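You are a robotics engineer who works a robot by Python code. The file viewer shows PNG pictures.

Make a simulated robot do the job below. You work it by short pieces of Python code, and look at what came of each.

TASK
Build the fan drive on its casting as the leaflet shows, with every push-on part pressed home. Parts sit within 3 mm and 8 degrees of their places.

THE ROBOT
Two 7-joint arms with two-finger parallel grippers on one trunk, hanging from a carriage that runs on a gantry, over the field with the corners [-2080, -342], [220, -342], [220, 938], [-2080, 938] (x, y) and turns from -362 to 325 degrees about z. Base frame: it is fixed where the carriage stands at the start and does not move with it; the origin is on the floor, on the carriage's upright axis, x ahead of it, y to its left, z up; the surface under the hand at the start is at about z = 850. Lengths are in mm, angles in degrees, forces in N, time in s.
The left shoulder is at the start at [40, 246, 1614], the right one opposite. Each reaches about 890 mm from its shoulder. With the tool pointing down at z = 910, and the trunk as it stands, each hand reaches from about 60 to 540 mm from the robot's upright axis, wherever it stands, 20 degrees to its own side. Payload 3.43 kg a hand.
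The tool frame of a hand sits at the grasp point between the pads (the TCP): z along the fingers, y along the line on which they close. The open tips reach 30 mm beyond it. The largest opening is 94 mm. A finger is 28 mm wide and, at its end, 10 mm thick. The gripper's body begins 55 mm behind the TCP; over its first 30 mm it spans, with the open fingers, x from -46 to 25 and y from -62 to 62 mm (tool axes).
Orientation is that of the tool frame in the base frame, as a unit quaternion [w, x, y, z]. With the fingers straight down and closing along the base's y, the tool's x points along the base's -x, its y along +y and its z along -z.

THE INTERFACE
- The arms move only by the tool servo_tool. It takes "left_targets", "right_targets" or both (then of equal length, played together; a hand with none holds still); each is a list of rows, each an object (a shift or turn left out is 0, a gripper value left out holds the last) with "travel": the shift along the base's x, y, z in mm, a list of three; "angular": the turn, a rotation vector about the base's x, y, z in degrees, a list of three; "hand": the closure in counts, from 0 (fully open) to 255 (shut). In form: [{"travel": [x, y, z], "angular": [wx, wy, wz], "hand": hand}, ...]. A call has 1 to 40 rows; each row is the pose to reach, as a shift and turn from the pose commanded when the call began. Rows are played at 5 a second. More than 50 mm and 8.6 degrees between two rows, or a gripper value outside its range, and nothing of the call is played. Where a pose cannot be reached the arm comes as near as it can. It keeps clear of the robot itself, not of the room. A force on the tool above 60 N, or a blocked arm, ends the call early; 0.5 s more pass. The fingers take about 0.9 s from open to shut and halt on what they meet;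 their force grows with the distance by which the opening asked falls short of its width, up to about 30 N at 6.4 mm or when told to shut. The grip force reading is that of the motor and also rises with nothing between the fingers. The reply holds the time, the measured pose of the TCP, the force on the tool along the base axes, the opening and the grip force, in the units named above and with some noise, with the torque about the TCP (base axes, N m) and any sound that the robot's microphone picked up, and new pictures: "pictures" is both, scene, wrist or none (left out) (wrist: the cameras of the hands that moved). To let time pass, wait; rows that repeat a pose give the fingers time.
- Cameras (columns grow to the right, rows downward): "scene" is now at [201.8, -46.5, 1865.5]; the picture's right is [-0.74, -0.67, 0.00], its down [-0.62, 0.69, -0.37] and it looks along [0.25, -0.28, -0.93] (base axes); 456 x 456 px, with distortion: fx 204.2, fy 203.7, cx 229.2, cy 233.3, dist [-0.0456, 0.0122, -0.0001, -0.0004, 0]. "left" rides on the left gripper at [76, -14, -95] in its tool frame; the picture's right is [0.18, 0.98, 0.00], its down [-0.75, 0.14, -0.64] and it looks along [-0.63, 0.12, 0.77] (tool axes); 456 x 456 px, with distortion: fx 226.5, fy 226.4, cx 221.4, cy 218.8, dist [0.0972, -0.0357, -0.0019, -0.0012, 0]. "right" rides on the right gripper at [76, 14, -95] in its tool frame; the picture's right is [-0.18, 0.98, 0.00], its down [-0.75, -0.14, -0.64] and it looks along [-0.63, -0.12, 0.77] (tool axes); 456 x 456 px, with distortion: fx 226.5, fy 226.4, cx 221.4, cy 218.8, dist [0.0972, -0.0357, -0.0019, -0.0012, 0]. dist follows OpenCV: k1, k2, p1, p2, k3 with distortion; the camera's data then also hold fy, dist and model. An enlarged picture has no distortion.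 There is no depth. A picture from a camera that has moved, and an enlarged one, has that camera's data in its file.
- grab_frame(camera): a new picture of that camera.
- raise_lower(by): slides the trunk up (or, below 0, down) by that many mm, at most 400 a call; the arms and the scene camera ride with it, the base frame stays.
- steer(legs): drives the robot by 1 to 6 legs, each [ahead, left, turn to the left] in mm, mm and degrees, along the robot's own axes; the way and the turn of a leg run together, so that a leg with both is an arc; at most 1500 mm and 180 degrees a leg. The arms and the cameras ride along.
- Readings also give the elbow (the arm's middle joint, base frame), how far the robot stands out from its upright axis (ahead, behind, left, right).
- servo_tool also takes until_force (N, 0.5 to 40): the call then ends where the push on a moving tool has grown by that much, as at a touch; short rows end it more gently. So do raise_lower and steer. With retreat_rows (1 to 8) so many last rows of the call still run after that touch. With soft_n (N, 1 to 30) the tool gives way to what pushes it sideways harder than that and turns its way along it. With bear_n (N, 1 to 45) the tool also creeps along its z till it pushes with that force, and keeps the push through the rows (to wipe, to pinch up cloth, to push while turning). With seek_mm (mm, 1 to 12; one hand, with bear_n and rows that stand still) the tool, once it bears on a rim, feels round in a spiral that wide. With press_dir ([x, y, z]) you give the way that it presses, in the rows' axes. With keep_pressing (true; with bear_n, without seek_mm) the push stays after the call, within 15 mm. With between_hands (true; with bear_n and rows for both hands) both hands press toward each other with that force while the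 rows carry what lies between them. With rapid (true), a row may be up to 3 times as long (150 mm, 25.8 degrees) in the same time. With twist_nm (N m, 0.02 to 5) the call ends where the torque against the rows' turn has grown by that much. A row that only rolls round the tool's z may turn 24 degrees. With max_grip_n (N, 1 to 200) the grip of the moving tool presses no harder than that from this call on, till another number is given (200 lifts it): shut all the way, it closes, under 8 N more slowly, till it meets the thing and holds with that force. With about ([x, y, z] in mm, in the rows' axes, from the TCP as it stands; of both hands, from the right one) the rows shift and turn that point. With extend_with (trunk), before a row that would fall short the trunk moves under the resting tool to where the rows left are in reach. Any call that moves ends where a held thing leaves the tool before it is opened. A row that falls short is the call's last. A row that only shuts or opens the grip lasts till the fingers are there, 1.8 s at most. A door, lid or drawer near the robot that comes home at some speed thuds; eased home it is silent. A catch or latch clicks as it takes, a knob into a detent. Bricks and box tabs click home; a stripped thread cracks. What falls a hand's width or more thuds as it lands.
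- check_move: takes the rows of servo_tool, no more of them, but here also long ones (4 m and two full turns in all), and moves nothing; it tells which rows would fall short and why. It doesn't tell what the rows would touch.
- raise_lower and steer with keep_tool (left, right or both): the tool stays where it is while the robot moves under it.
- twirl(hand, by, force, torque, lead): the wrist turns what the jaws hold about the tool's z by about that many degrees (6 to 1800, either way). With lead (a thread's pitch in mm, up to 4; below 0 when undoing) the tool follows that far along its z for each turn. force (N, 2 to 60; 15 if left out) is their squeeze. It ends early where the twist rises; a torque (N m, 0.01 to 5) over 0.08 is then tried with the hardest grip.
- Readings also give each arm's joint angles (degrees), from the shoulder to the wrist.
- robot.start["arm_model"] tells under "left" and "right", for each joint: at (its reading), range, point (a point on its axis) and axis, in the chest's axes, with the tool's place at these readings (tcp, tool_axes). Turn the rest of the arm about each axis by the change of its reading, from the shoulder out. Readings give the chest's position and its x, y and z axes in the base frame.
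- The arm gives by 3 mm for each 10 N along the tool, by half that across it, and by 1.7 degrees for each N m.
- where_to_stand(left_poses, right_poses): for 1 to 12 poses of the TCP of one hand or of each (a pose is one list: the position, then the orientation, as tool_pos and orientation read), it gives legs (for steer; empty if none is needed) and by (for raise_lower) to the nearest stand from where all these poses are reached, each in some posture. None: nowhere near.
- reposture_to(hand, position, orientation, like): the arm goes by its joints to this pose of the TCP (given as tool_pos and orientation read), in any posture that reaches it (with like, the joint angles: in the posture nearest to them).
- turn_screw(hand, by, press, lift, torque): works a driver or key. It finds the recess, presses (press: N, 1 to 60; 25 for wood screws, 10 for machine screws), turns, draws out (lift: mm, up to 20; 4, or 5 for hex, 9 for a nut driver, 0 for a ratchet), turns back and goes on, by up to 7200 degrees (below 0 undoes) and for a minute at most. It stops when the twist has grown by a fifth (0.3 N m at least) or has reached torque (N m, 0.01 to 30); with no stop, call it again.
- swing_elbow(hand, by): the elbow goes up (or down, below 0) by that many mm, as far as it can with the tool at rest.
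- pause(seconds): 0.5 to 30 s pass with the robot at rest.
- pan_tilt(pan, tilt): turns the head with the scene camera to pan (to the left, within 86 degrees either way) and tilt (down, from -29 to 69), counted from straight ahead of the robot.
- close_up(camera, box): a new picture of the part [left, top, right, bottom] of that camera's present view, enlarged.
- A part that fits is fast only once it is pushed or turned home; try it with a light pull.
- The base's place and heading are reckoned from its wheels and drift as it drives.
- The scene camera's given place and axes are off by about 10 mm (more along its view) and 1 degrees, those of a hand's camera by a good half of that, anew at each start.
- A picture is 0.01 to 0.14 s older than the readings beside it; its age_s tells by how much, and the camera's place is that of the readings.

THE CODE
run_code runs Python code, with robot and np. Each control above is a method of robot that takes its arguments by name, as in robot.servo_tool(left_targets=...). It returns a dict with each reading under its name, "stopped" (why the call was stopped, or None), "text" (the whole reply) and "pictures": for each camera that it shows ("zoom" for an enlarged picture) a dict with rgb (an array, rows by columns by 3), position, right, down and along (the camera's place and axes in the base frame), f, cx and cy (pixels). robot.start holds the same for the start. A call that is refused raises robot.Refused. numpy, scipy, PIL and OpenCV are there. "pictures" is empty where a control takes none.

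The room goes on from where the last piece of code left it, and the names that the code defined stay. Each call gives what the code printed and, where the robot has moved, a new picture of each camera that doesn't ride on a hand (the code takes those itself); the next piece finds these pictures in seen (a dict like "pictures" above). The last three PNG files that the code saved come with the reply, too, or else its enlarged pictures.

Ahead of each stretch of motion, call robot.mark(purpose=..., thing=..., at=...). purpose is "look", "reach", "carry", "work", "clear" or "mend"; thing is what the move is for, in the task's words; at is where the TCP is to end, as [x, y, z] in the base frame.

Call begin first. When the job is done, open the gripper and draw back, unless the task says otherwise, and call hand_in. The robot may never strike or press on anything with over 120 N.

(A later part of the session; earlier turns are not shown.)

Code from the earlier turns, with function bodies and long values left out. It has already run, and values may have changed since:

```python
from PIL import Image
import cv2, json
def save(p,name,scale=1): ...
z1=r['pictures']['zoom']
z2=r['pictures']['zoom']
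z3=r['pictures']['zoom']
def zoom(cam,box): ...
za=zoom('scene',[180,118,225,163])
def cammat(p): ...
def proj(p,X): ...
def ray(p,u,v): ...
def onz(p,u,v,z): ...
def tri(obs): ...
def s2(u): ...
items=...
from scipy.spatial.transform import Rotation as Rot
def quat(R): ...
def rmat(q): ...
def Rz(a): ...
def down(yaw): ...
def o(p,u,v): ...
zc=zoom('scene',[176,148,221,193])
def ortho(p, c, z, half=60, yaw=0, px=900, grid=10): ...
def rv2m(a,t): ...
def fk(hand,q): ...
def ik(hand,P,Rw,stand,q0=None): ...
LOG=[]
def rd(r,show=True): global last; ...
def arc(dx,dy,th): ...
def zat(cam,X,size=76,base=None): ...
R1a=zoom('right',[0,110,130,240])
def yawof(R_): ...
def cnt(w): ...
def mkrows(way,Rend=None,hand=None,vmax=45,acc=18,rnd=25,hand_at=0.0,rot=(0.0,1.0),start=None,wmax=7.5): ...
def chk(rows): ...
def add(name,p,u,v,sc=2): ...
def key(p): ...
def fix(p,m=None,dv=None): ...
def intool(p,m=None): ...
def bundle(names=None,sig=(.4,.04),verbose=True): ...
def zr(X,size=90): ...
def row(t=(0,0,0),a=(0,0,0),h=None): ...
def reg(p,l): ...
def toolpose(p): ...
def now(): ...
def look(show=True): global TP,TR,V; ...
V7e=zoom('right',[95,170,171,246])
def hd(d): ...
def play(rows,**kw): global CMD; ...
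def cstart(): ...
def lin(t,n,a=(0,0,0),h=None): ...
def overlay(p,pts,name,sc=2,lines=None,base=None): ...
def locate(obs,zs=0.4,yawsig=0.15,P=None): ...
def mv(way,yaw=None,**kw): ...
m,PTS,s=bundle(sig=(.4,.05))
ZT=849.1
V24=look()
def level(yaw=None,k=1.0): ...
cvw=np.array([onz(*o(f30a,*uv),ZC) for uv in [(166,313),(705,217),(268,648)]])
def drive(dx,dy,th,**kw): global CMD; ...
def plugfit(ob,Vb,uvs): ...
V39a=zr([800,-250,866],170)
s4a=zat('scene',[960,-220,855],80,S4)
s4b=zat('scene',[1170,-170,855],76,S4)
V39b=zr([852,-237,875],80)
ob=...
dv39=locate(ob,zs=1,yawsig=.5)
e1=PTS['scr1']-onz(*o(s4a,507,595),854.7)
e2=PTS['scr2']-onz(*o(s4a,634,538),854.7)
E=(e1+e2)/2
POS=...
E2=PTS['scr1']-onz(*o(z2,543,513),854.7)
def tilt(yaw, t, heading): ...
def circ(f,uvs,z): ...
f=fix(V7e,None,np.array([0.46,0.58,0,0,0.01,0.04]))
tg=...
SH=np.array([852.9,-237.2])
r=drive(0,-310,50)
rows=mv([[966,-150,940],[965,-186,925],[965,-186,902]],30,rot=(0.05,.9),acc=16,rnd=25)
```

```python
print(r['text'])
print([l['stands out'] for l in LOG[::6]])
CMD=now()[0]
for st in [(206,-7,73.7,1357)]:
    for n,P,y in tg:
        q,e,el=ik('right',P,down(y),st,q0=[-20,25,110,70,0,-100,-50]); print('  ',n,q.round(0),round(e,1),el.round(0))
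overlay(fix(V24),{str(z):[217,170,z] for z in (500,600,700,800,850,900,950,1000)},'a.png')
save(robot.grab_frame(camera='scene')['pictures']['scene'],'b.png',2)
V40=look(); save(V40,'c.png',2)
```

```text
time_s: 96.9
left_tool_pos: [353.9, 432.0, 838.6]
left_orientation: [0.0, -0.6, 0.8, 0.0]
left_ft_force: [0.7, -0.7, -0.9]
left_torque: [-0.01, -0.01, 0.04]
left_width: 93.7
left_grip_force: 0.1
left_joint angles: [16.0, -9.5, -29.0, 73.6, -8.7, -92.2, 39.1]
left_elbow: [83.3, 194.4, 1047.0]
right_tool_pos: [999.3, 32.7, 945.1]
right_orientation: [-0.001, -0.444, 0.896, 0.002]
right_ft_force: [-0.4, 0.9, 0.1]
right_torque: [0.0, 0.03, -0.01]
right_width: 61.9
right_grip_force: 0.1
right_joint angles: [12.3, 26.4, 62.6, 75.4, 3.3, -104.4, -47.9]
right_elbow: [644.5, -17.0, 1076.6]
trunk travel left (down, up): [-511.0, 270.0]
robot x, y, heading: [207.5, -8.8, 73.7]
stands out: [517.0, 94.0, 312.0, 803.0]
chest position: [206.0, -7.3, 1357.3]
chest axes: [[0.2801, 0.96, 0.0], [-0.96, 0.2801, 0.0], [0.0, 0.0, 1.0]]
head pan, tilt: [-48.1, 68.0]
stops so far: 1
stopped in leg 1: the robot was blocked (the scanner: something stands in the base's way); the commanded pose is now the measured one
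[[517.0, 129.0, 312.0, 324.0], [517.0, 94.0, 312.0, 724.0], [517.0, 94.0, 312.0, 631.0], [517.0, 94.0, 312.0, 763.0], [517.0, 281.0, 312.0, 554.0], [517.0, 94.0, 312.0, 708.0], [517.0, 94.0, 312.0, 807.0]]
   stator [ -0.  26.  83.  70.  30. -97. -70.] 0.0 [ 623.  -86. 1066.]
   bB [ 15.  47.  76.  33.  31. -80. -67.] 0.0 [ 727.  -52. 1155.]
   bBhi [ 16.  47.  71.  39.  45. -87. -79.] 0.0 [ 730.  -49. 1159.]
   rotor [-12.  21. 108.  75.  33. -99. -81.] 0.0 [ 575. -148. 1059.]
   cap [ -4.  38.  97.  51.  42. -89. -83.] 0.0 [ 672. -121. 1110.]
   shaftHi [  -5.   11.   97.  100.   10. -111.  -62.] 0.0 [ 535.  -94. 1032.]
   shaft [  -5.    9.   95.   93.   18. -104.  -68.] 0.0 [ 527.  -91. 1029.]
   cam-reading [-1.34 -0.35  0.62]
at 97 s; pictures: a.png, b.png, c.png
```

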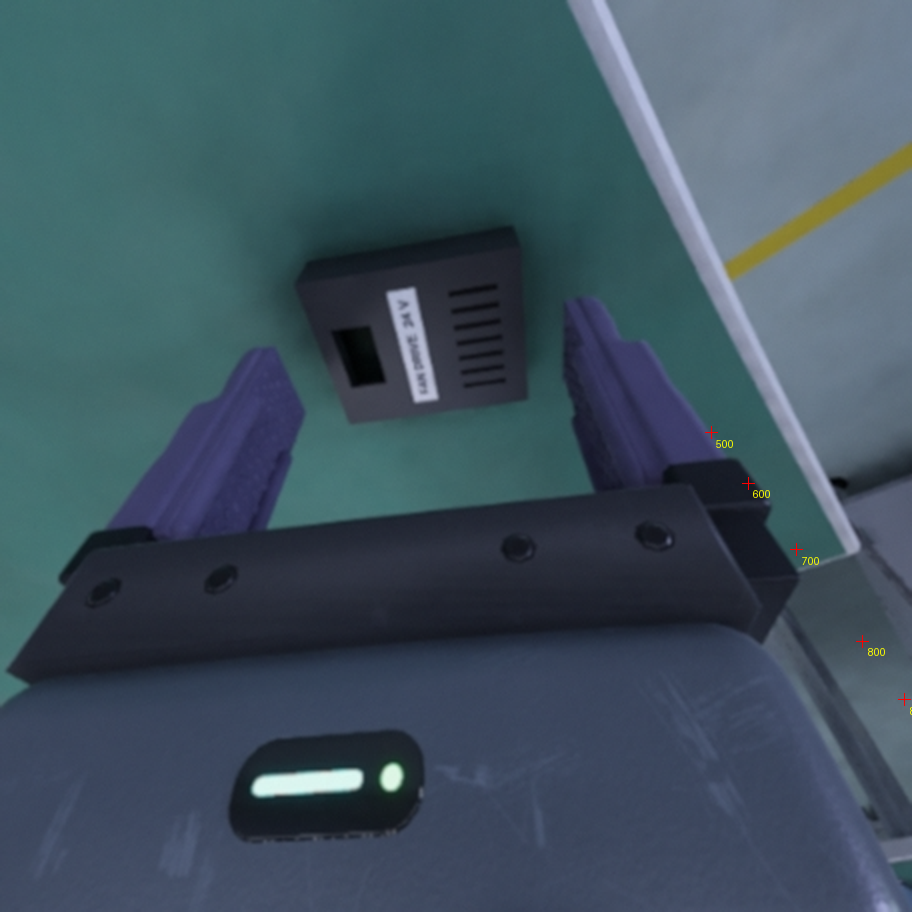

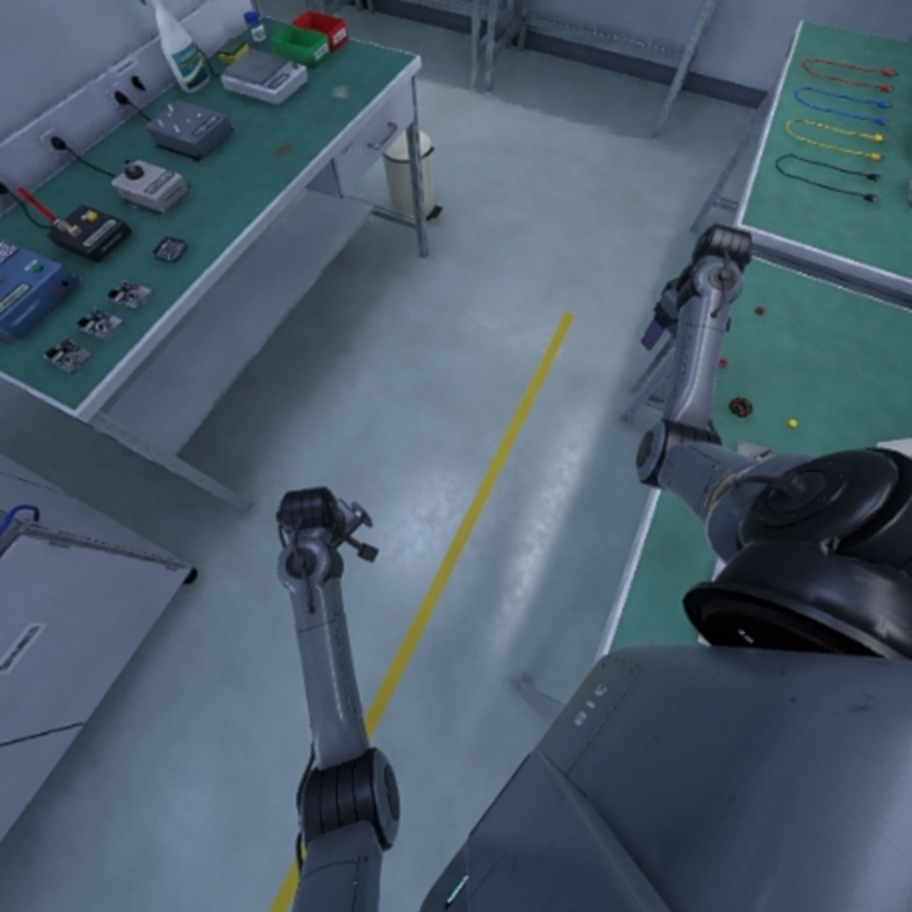

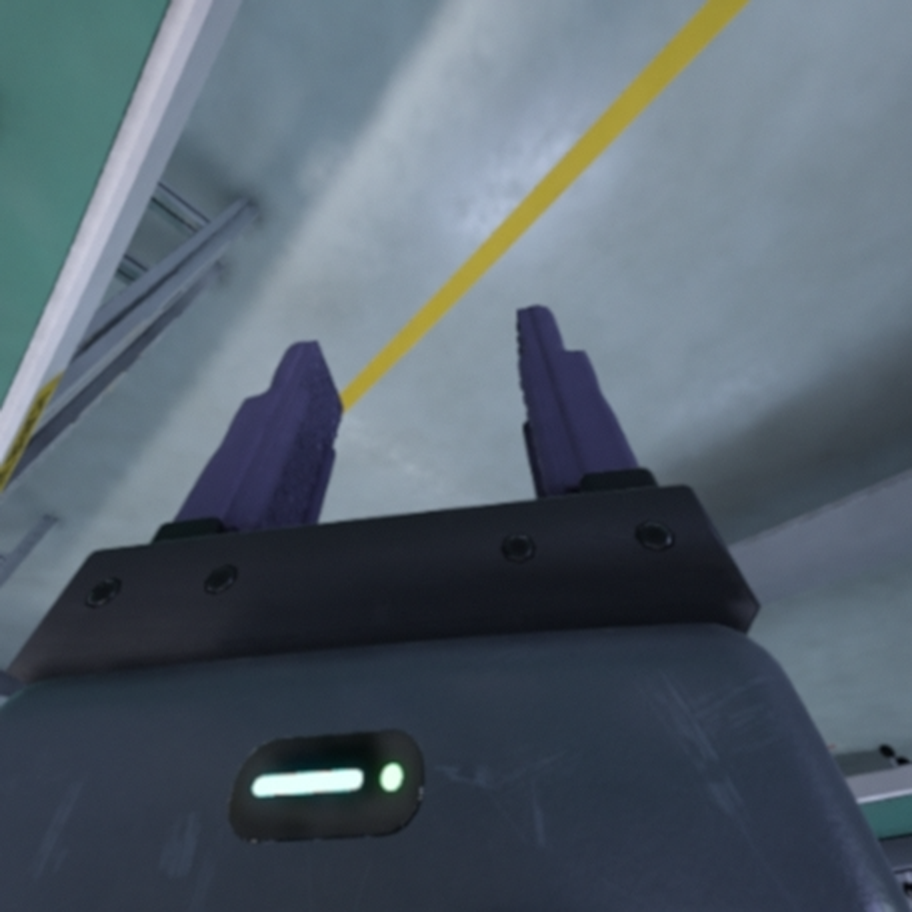

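```python
rows=mkrows([[966,-150,940],[963,-187,925],[963,-187,902]],down(28),rot=(0.05,.9),acc=16,rnd=25); t=chk(rows)
r=play(rows); V41=look()
V41a=zr([963,-187,858],130); save(V41,'a.png',2); save(V41a,'b.png',2)
```

```text
8 rows: every row is in reach
t 99.0 pos [962.8, -187.4, 903.2] yaw 28.24 zax [0.0024, -0.0015, -1.0] F [-0.4, -0.5, 0.8] T [-0.05, -0.02, -0.01] w 61.9 g 0.1 stop None
   q [-0.5, 24.2, 88.5, 75.6, 6.6, -99.6, -49.6] el [613.2, -84.4, 1062.6] chest [206.0, -7.3, 1357.3]
   extra {"right joints allow a turn about the tool's z of": [280.0, -190.0], 'stops so far': 1}
   meas-cmd [-0.2 -0.4  1.2]
   cam-reading [-2.3  -0.83 -1.52]
at 99 s; pictures: scene, a.png, b.png
```

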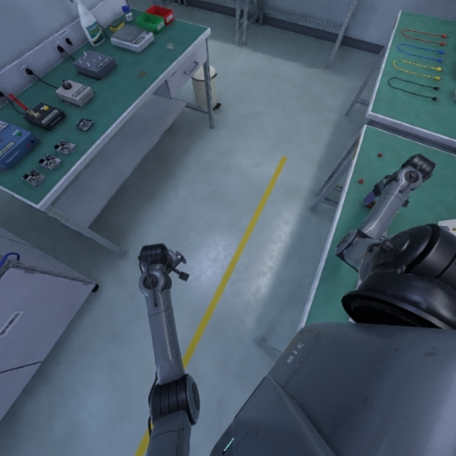

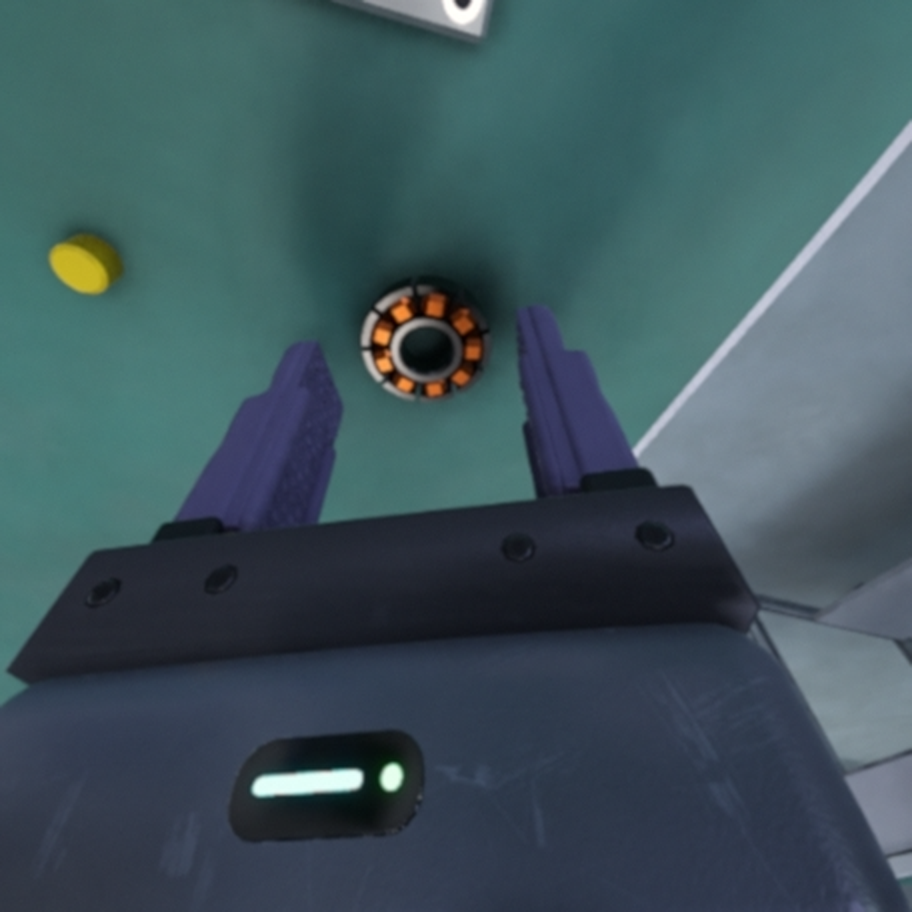

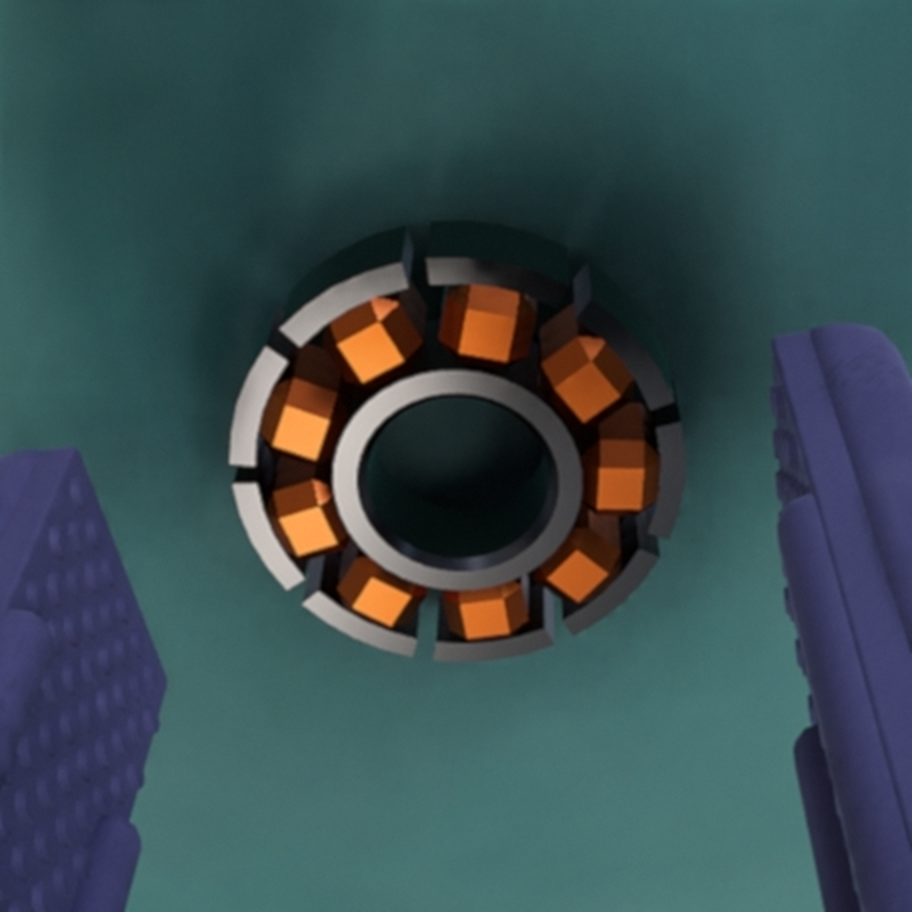

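```python
f=fix(V41a)
print('base',circ(f,[(408,226),(431,223),(500,226),(590,264),(345,252)],ZT))
for z in (857,859,861):
    print(circ(f,[(402,261),(426,258),(280,328),(230,464),(233,484),(289,590),(303,605),(414,657),(434,660),(552,643),(572,635),(673,540),(679,422)],z),circ(f,[(331,478),(450,368),(583,478),(463,590),(368,400),(545,555)],z),circ(f,[(358,478),(452,393),(557,478),(462,570)],z))
print([onz(*o(f,*a),ZT) for a in [(408,226),(590,264)]],[onz(*o(f,*a),859) for a in [(402,261),(592,303)]])
stc=circ(f,[(331,478),(450,368),(583,478),(463,590),(368,400),(545,555)],859)[0]
gaps=[hd(onz(*o(f,*a),859)-stc) for a in [(414,259),(273,336),(231,474),(296,598),(424,659),(562,639),(676,412)]]; print(np.array(gaps)%40)
V41c=zoom('right',[5,95,81,171]); V41d=zoom('right',[180,0,270,90])
# leaflet
H=cv2.getPerspectiveTransform(np.float32([(290,281),(584,522),(502,716),(219,471)]),np.float32([(-66,38),(66,38),(66,-38),(-66,-38)]))
hl=cv2.perspectiveTransform(np.float32([[(320,373),(368,412),(375,481),(333,508),(287,468),(279,401)]]),H)[0]; print(hl.mean(0),[round(hd(h-hl.mean(0))) for h in hl])
A_=onz(*o(z1,84,552),850); B_=onz(*o(z3,575,207),850); ex=(B_-A_)/np.linalg.norm(B_-A_)
c_,w_=ray(*o(z1,185,42)); Tl=c_+w_*((A_-c_)@ex)/(w_@ex); ey=(Tl-A_)/np.linalg.norm(Tl-A_); nz=np.cross(ex,ey); print(A_,B_,Tl)
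def lf(p,u,v):
    c_,w_=ray(*o(p,u,v)); X=c_+w_*((A_-c_)@nz)/(w_@nz); return np.array([(X-A_)@ex,(X-A_)@ey])
k=np.array([lf(za,*a) for a in [(186,219),(311,386),(253,428),(129,270)]])
du=(k[1]-k[0]+k[2]-k[3])/2/132; dvv=(k[0]-k[3]+k[1]-k[2])/2/76; print(du,dvv)
def unw(p,cuv,half):
    c0=lf(p,*cuv); s=np.linspace(-half,half,600); U,W=np.meshgrid(s,-s)
    Q=c0+U[...,None]*du+W[...,None]*dvv; X=A_+Q[...,:1]*ex+Q[...,1:]*ey
    uv=proj(p,X).astype(np.float32); return cv2.remap(p['rgb'],uv[...,0],uv[...,1],cv2.INTER_CUBIC)
Image.fromarray(np.hstack([unw(zc,(431,136),55),unw(zc,(604,388),55)])).save('a.png')
save(V41c,'b.png',2); save(V41d,'c.png',2)
```

```text
base (array([ 964.98, -185.89,  849.1 ]), 44.34, 0.04)
(array([ 966.62, -185.61,  857.  ]), 47.08, 0.17) (array([ 967.43, -185.52,  857.  ]), 25.97, 0.17) (array([ 967.5 , -185.37,  857.  ]), 20.81, 0.03)
(array([ 965.51, -185.88,  859.  ]), 46.44, 0.17) (array([ 966.31, -185.79,  859.  ]), 25.62, 0.17) (array([ 966.38, -185.64,  859.  ]), 20.52, 0.03)
(array([ 964.4 , -186.15,  861.  ]), 45.81, 0.16) (array([ 965.19, -186.06,  861.  ]), 25.27, 0.16) (array([ 965.26, -185.92,  861.  ]), 20.24, 0.03)
[array([ 945.96, -197.43,  849.1 ]), array([ 943.83, -179.19,  849.1 ])] [array([ 945.44, -197.57,  859.  ]), array([ 943.58, -179.38,  859.  ])]
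[6.7  5.64 5.89 6.95 7.92 8.65 9.02]
[-31.15  -0.64] [122, 61, 0, -59, -119, -179]
[1031.68 -483.94  850.  ] [ 601.77 -470.32  850.  ] [1026.86 -636.39 1113.57]
[ 0.43 -0.12] [0.22 0.29]
at 99 s; pictures: a.png, b.png, c.png
```

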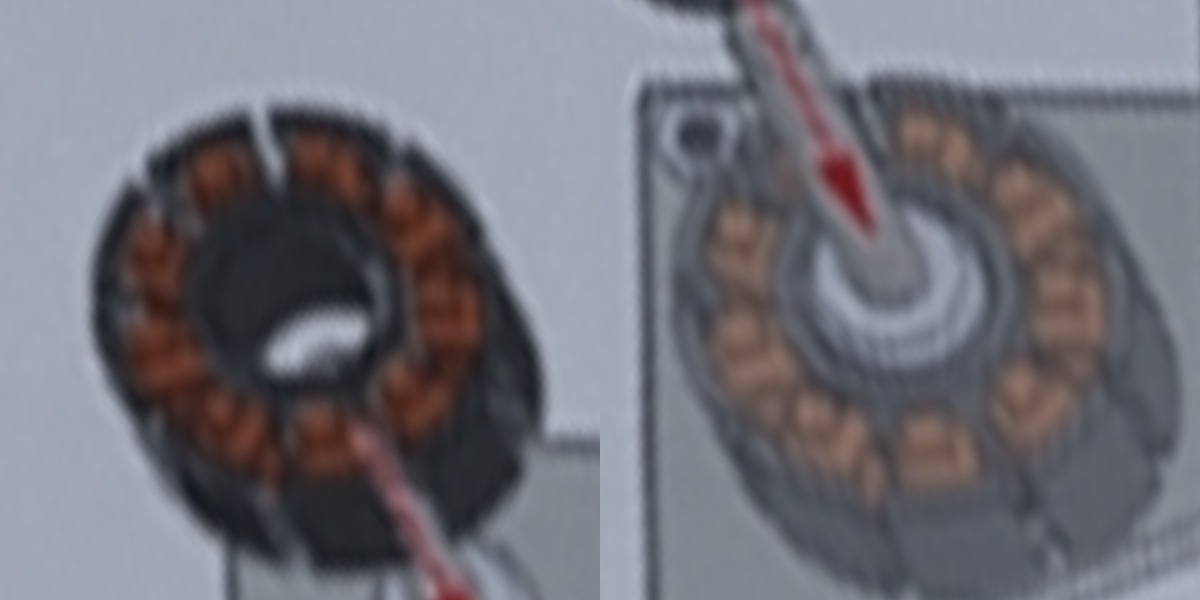

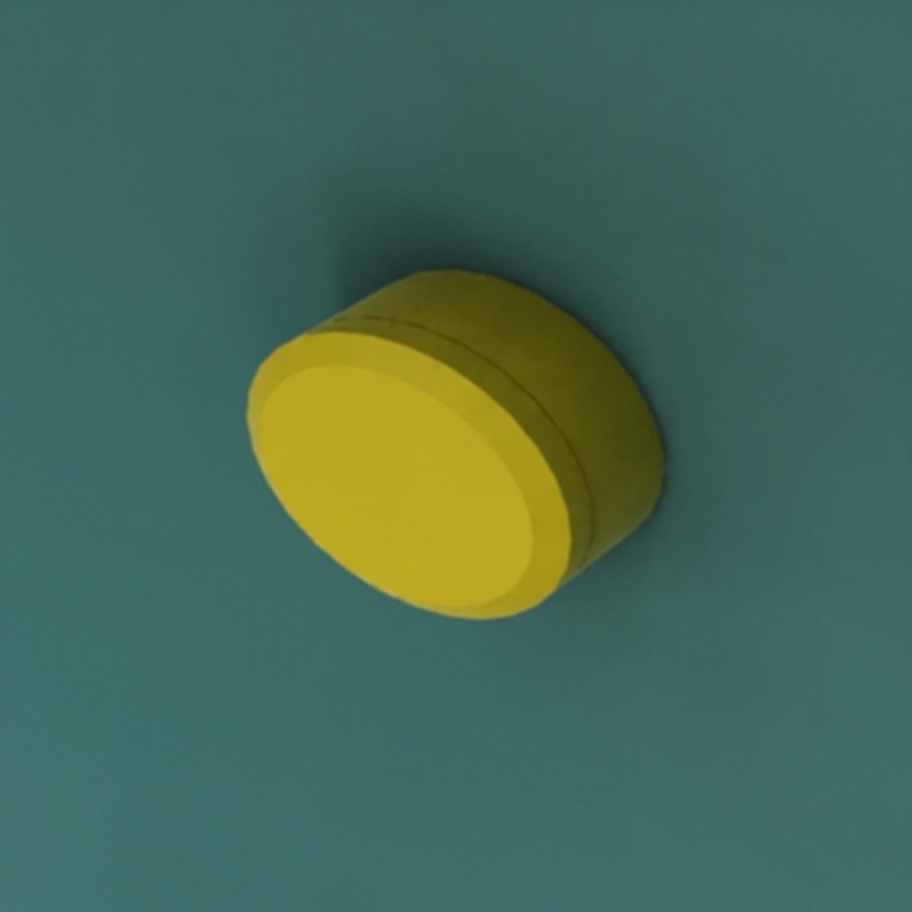

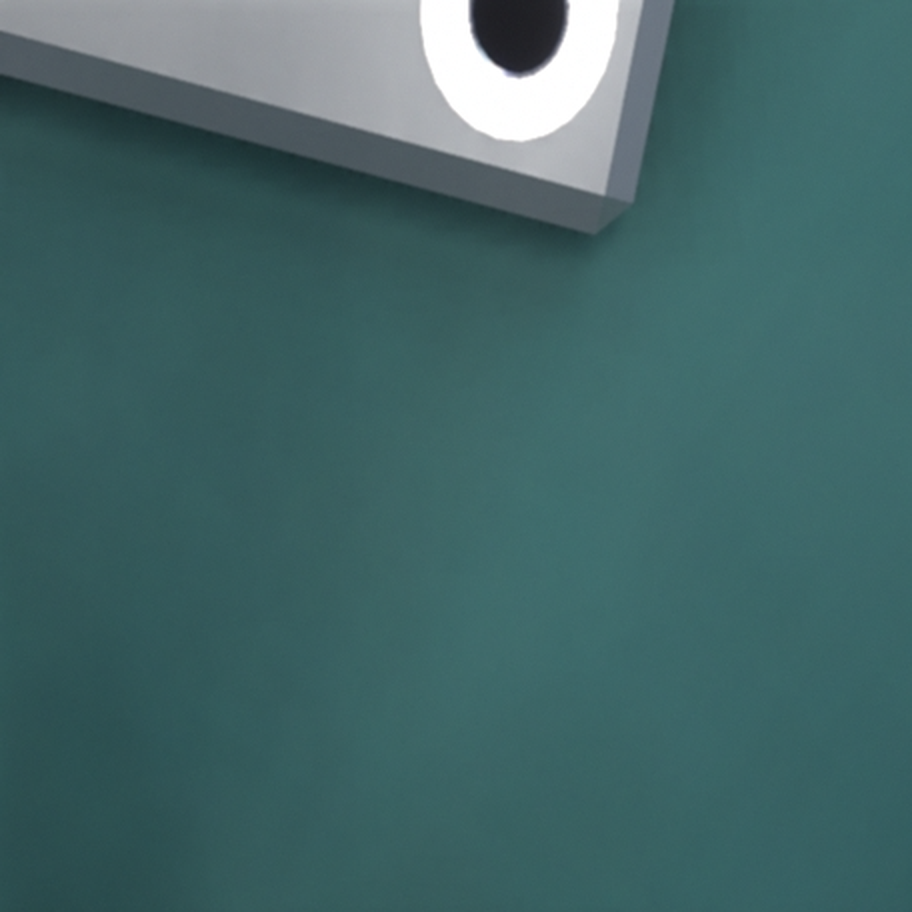

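```python
E3=onz(*o(fix(V41d),519,18),854.75)-PTS['scr1']; print('casting offset',E3)
print('cap',circ(fix(V41c),[(415,274),(455,269),(520,289),(590,334),(640,395),(665,465),(652,515)],ZT))
for z in (861,862,863): print(circ(fix(V41c),[(259,430),(340,364),(450,405),(532,530),(465,606),(340,552)],z))
d=np.array([965.3,-186.0,882.2])-TP
r=play([row(d*[.6,.6,.2]),row(d*[1,1,.55]),row(d*[1,1,.85]),row(d),row(d,h=255)]); V42=look()
V42a=zr(TP-[0,0,25],125); save(V42a,'b.png',2)
```

```text
casting offset [ 3.58 -1.49  0.03]
cap (array([ 975.52, -295.63,  849.1 ]), 15.43, 0.05)
(array([ 974.47, -294.7 ,  861.  ]), 12.55, 0.15)
(array([ 973.84, -294.08,  862.  ]), 12.46, 0.14)
(array([ 973.22, -293.46,  863.  ]), 12.37, 0.14)
t 101.7 pos [964.8, -184.6, 882.0] yaw 28.24 zax [0.0024, -0.0015, -1.0] F [-0.2, -0.1, 0.7] T [-0.01, 0.01, 0.0] w 44.9 g 29.6 stop None
   q [0.0, 24.5, 88.5, 71.7, 6.4, -96.1, -49.4] el [615.6, -81.6, 1061.9] chest [206.0, -7.3, 1357.3]
   extra {"right joints allow a turn about the tool's z of": [290.0, -200.0], 'stops so far': 1}
   meas-cmd [-0.7  1.   1. ]
   cam-reading [-1.11 -1.01 -0.43]
at 102 s; pictures: scene, b.png
```

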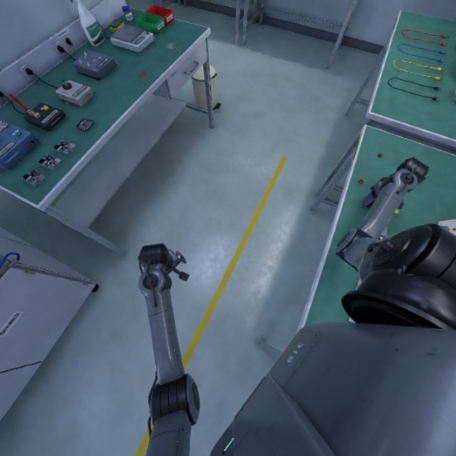

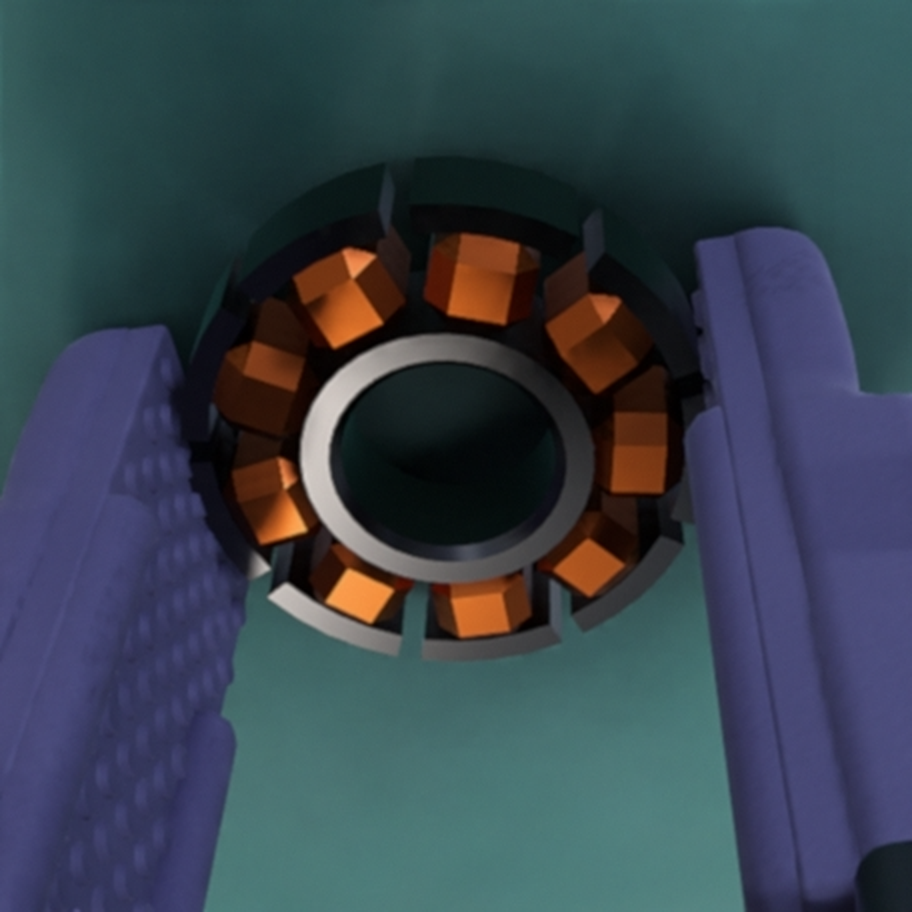

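```python
t=intool(V42a)
for z in (20,21,22): print(circ(t,[(299,460),(440,333),(596,460),(455,584),(340,372),(555,540)],z),circ(t,[(331,460),(442,362),(567,460),(455,561)],z))
STT=np.r_[circ(t,[(331,460),(442,362),(567,460),(455,561)],21)[0][:2],32.9]
T=SH+E3[:2]-(down(28)@STT)[:2]
robot.mark(purpose='carry',thing='stator',at=[float(T[0]),float(T[1]),891])
rows=mv([[CMD[0]-5,CMD[1]-2,938],[T[0],T[1]-.5,936]],28,acc=12,rnd=30); t=chk(rows)
if 'every row' in t:
    r=play(rows); V43=look()
    V43a=zr([815,-243,872],200); V43b=zr([850,-238,890],125); save(V43a,'a.png',2); save(V43b,'b.png',2)
```

```text
(array([ 1.77, -0.09, 20.  ]), 25.03, 0.21) (array([ 1.65,  0.09, 20.  ]), 20.1, 0.05)
(array([ 1.15, -0.26, 21.  ]), 25.24, 0.21) (array([ 1.03, -0.07, 21.  ]), 20.27, 0.05)
(array([ 0.53, -0.43, 22.  ]), 25.44, 0.21) (array([ 0.41, -0.24, 22.  ]), 20.43, 0.05)
7 rows: every row is in reach
t 103.6 pos [857.8, -237.9, 936.8] yaw 27.77 zax [0.0039, 0.001, -1.0] F [1.0, 0.6, -0.2] T [0.0, -0.02, 0.04] w 44.9 g 29.7 stop None
   q [-3.1, 11.4, 98.9, 98.1, 4.3, -109.7, -56.8] el [541.2, -84.9, 1032.7] chest [205.9, -7.2, 1357.3]
   extra {"right joints allow a turn about the tool's z of": [20.0, -150.0], 'stops so far': 1}
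   meas-cmd [0.45 0.74 0.8 ]
   cam-reading [-0.01 -0.37 -0.23]
at 104 s; pictures: scene, a.png, b.png
```

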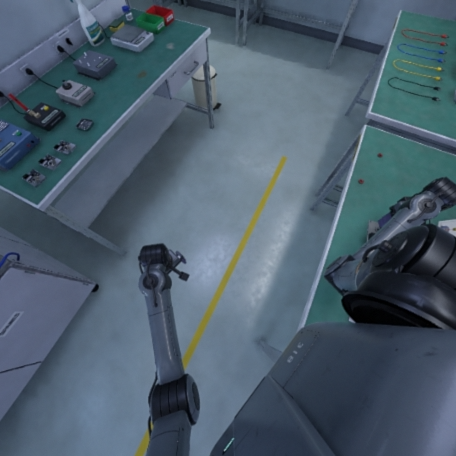

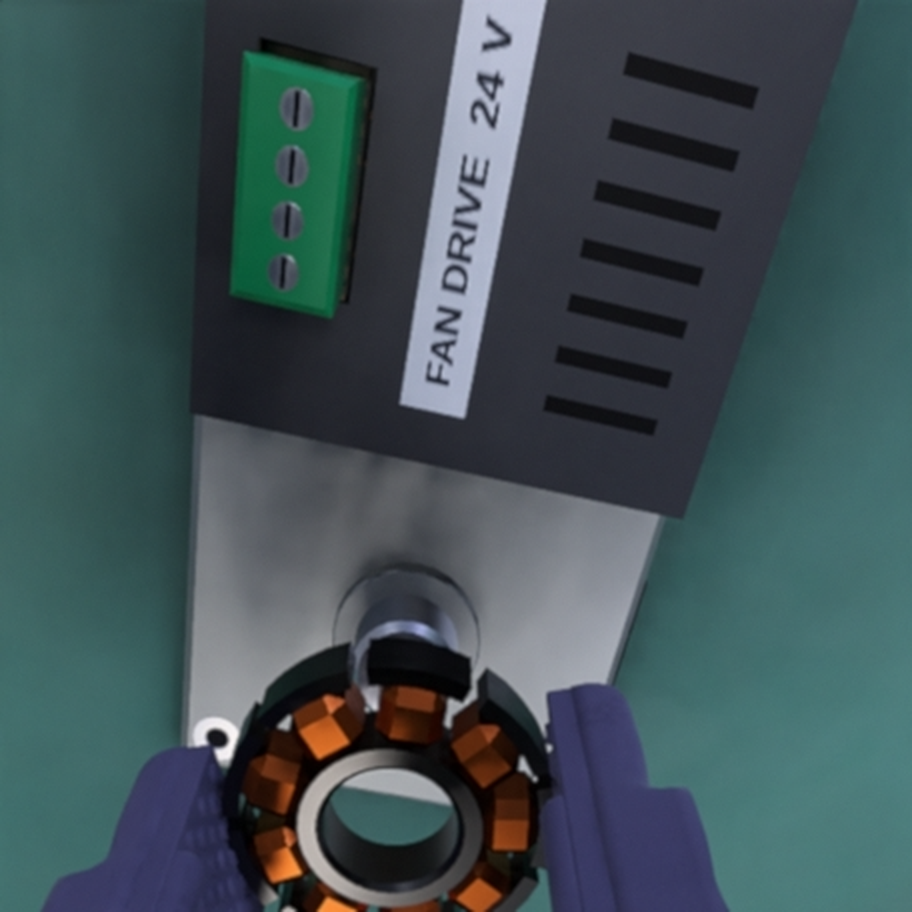

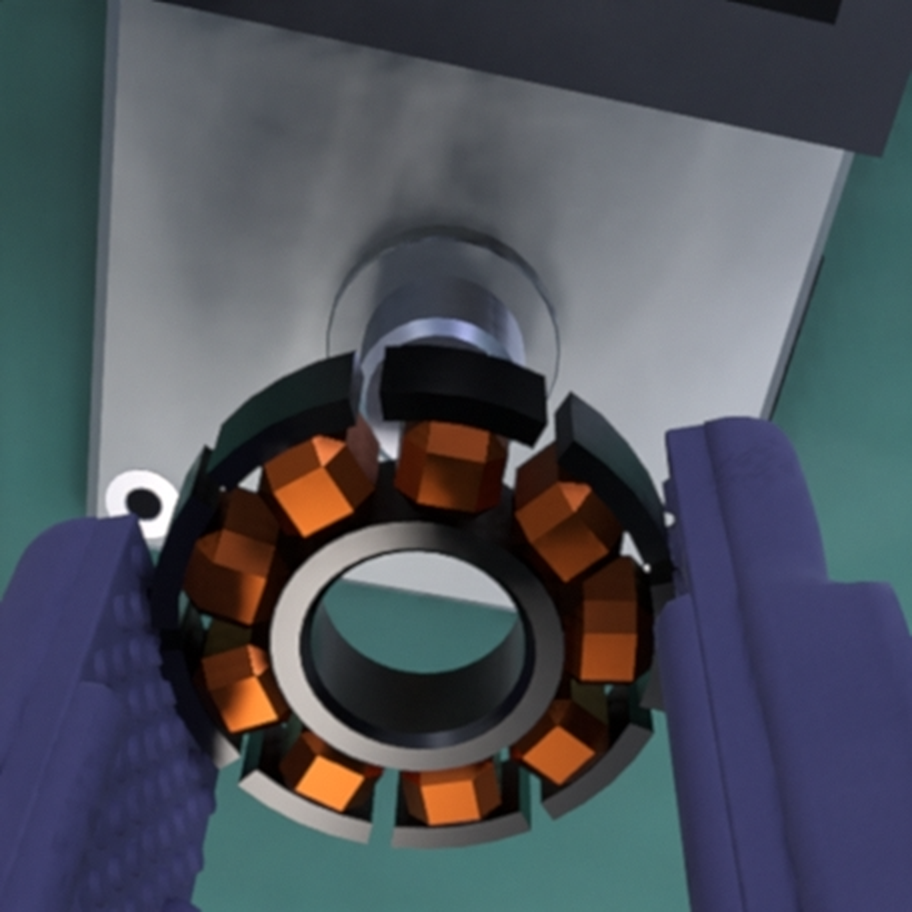

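```python
PTS['CV4']=cvw[2]; PTS['CV2']=cvw[1]; PTS['CV3']=cvw[2]+cvw[1]-cvw[0]
dv=locate([('L3',V43a,466,418),('L4',V43a,400,404),('CV4',V43a,190,413),('CV3',V43b,883,157),('scr2',V43b,143,503),('W1',V43a,260,37),('W2',V43a,378,68)],zs=1.5,yawsig=1.5)
f=fix(V43b,None,dv); fa=fix(V43a,None,dv)
print('collar',circ(f,[(327,345),(345,288),(440,238),(530,278),(560,345),(551,392)],857.5))
for z in (888,889,890): print('plug',[onz(*o(fa,*uv),z) for uv in [(297,108),(283,271)]])
for n,uv in dict(VA=(543,411),VB=(655,436),VC=(628,52),VD=(759,88)).items(): PTS[n]=onz(*o(fa,*uv),874.45)
t=intool(V43b); print(circ(t,[(300,645),(412,548),(536,645),(423,747)],21), circ(t,[(325,600),(350,648),(420,673),(490,653),(517,612)],32))
X=TP+dv[:3]+Rz(dv[5])@TR@STT; e=SH-X[:2]; print(X,e)
assert np.linalg.norm(e)<5
d=np.r_[e,874.5-X[2]]; a=level(28.2,.7)
r=play([row(d*[.7,.7,.08],a*.6),row(d*[1,1,.25],a),row(d*[1,1,.5],a),row(d*[1,1,.75],a),row(d*[1,1,.92],a),row(d,a)]); V44=look()
V44a=zr([825,-243,872],200); V44b=zr([848,-238,876],135); save(V44a,'a.png',2); save(V44b,'b.png',2)
```

```text
view shift [-1.39  1.69 -1.83  0.42] -> tool [ 856.41 -236.21  934.97] res [-0.7  1.3  0.   1.1 -0.1 -0.6  0.  -1.1  0.1 -0.2 -0.2 -0.3  0.8  0.4
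 -1.2  0.3]
collar (array([ 852.96, -237.21,  857.5 ]), 25.76, 0.06)
plug [array([ 786.37, -269.34,  888.  ]), array([ 801.33, -267.47,  888.  ])]
plug [array([ 786.31, -269.24,  889.  ]), array([ 801.18, -267.39,  889.  ])]
plug [array([ 786.26, -269.14,  890.  ]), array([ 801.03, -267.3 ,  890.  ])]
(array([ 1.21, -0.11, 21.  ]), 20.27, 0.05) (array([ 0.72, -0.39, 32.  ]), 18.05, 0.12)
[ 855.67 -236.73  902.06] [-2.77 -0.47]
t 105.1 pos [853.8, -238.0, 908.4] yaw 28.24 zax [0.0039, 0.001, -1.0] F [0.3, 0.4, -1.1] T [0.0, 0.0, -0.01] w 44.9 g 29.4 stop None
   q [-2.6, 9.8, 99.4, 95.9, 4.0, -105.8, -57.6] el [532.2, -80.5, 1028.8] chest [205.9, -7.3, 1357.3]
   extra {"right joints allow a turn about the tool's z of": [30.0, -160.0], 'stops so far': 1}
   meas-cmd [-0.79  1.12 -0.04]
   cam-reading [-1.81 -0.5   1.96]
at 105 s; pictures: scene, a.png, b.png
```

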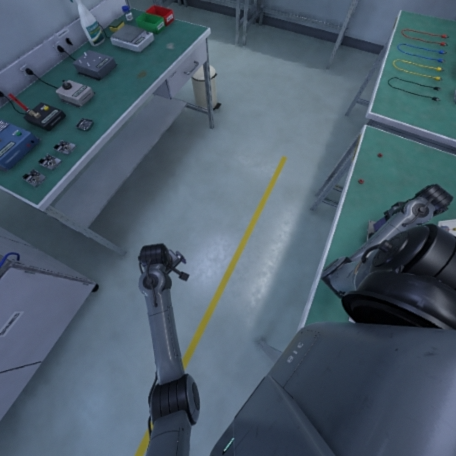

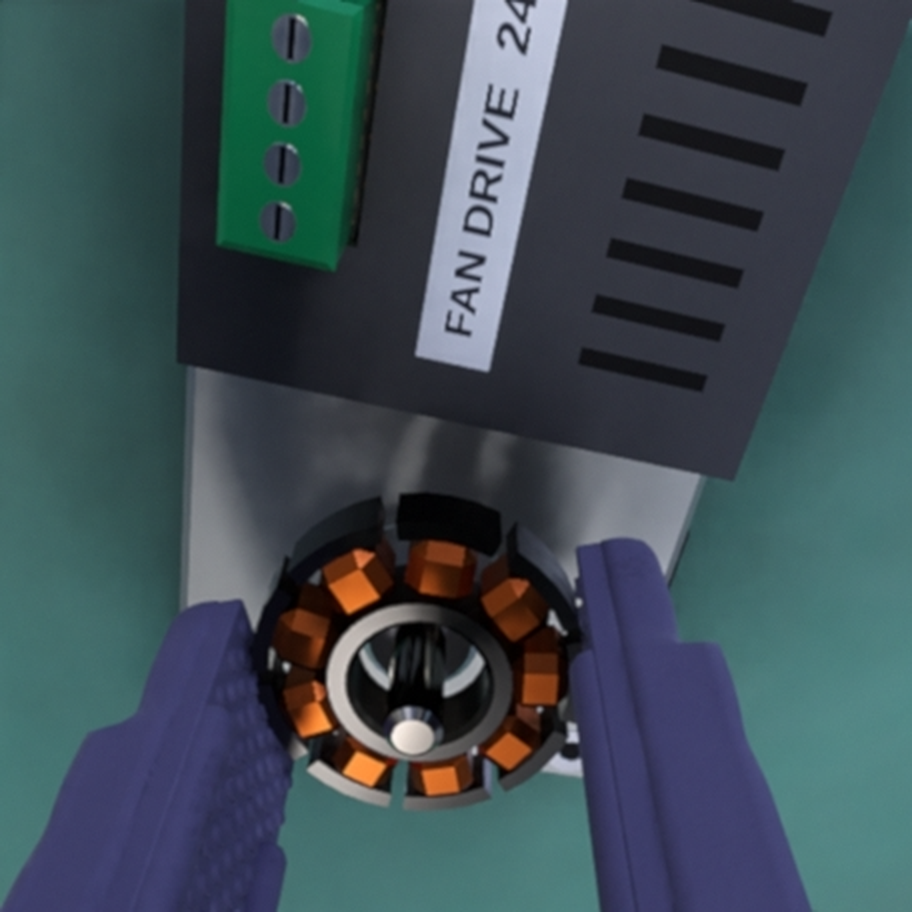

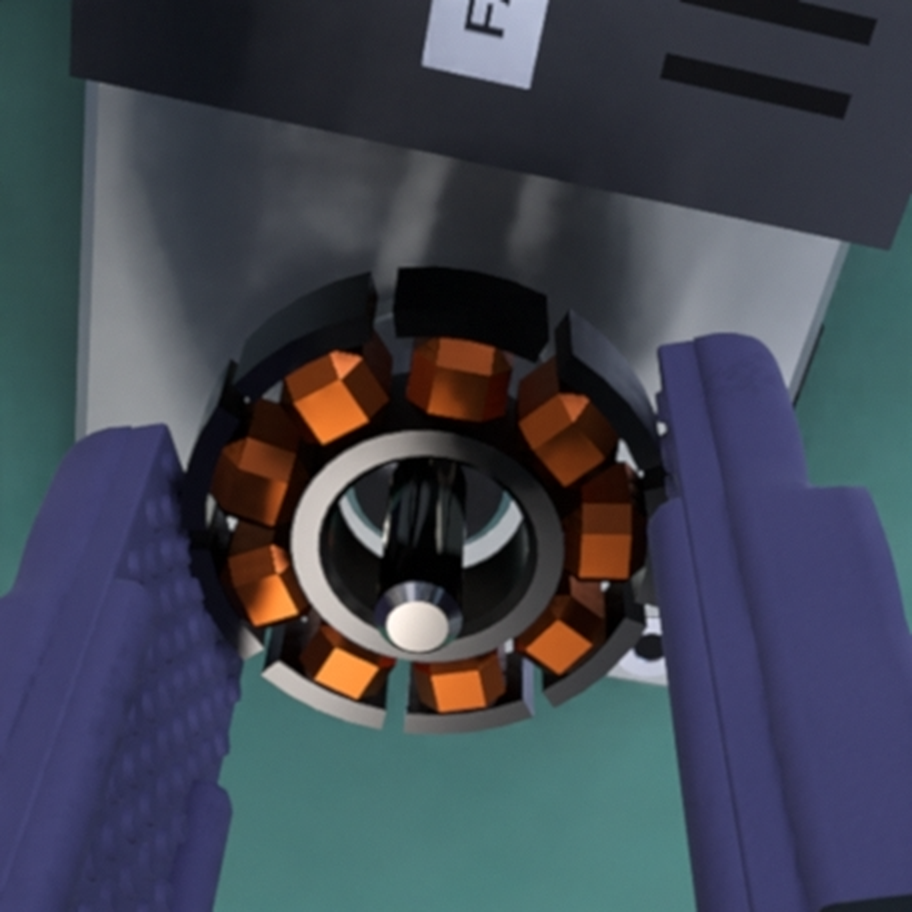

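```python
dv=locate([('L3',V44b,531,89),('L4',V44b,422,66),('CV4',V44b,70,76),('CV3',V44b,890,250),('scr1',V44b,651,647),('shaft',V44b,416,627),('VA',V44b,660,79),('VB',V44b,845,119)],zs=1.5,yawsig=1.5)
STT=np.array([0.9,-0.25,32.5])
X=TP+dv[:3]+Rz(dv[5])@TR@STT; e=SH-X[:2]; print(X,e)
assert np.linalg.norm(e)<2.5
n=int((X[2]-857.5+8)/1.0)
rows=[row((e[0],e[1],-0.3))]+[row((e[0],e[1],-0.3-1.0*i)) for i in range(1,n)]
r=play(rows,until_force=10,soft_n=2); V45=look()
V45b=zr([848,-238,870],145); save(V45b,'b.png',2)
```

```text
view shift [-2.38  1.41 -0.23  0.43] -> tool [ 851.42 -236.59  908.17] res [-0.9  1.5 -0.1  1.1  0.5 -1.2  0.4 -1.4 -0.6  1.   0.5 -0.1 -0.1 -0.5
  0.2 -0.1 -0.2  0.3]
[ 850.88 -237.21  875.67] [2.02 0.01]
t 110.4 pos [855.3, -238.5, 891.6] yaw 28.24 zax [-0.0019, -0.0005, -1.0] F [0.7, 0.3, 1.6] T [0.02, -0.03, -0.03] w 44.9 g 30.2 stop stopped in row 25 (right hand): the force on the tool changed by as much as was asked; the commanded pose now lies on the row's line, as far along as the tool got
   q [-2.6, 9.7, 98.9, 93.1, 3.9, -103.2, -57.1] el [532.2, -80.5, 1028.8] chest [206.0, -7.3, 1357.1]
   extra {"right joints allow a turn about the tool's z of": [30.0, -170.0], 'heard': 'snap', 'stops so far': 1, 'stopped in row 25 (right hand)': "the force on the tool changed by as much as was asked; the commanded pose now lies on the row's line, as far along as the tool got"}
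   meas-cmd [-1.31  0.61  0.  ]
   cam-reading [ 0.16 -0.64  0.11]
at 110 s; pictures: scene, b.png
```

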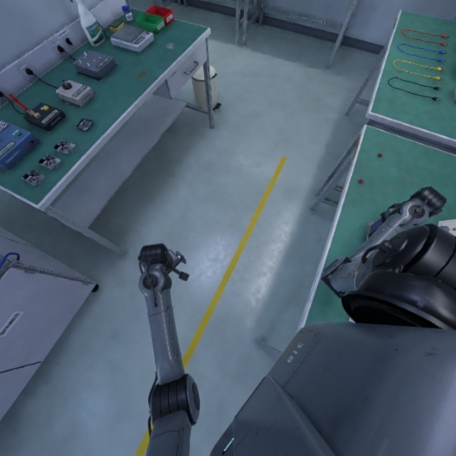

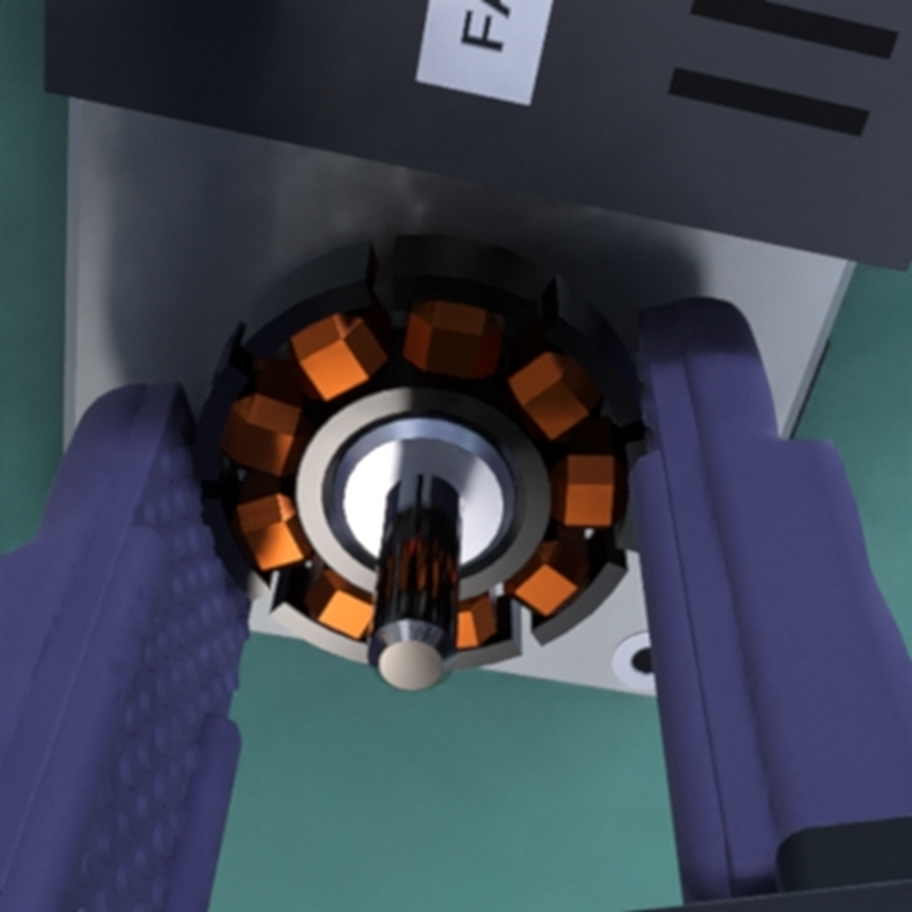

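```python
robot.mark(purpose='work',thing='stator',at=[855,-238,891])
PRESSPULL=[row((0,0,-2.5)),row((0,0,-4.5)),row((0,0,-5)),row((0,0,-2)),row((0,0,0.8)),row((0,0,2.0)),row((0,0,2.0))]
r=play(PRESSPULL); V46=look()
V46b=zr(TP+(np.array([848,-238,870])-toolpose(V45)[0]),145); save(V46b,'b.png',2)
```

```text
t 112.1 pos [855.4, -237.3, 890.5] yaw 28.38 zax [-0.0039, -0.001, -1.0] F [0.0, 0.2, -2.8] T [-0.03, 0.0, 0.03] w 44.9 g 30.3 stop None
   q [-2.6, 9.7, 98.8, 93.1, 3.9, -103.2, -57.0] el [532.2, -80.5, 1028.8] chest [205.8, -7.2, 1357.2]
   extra {"right joints allow a turn about the tool's z of": [30.0, -170.0], 'stops so far': 1}
   meas-cmd [-1.21  1.81 -3.1 ]
   cam-reading [-0.52  0.66  1.06]
at 112 s; pictures: scene, b.png
```

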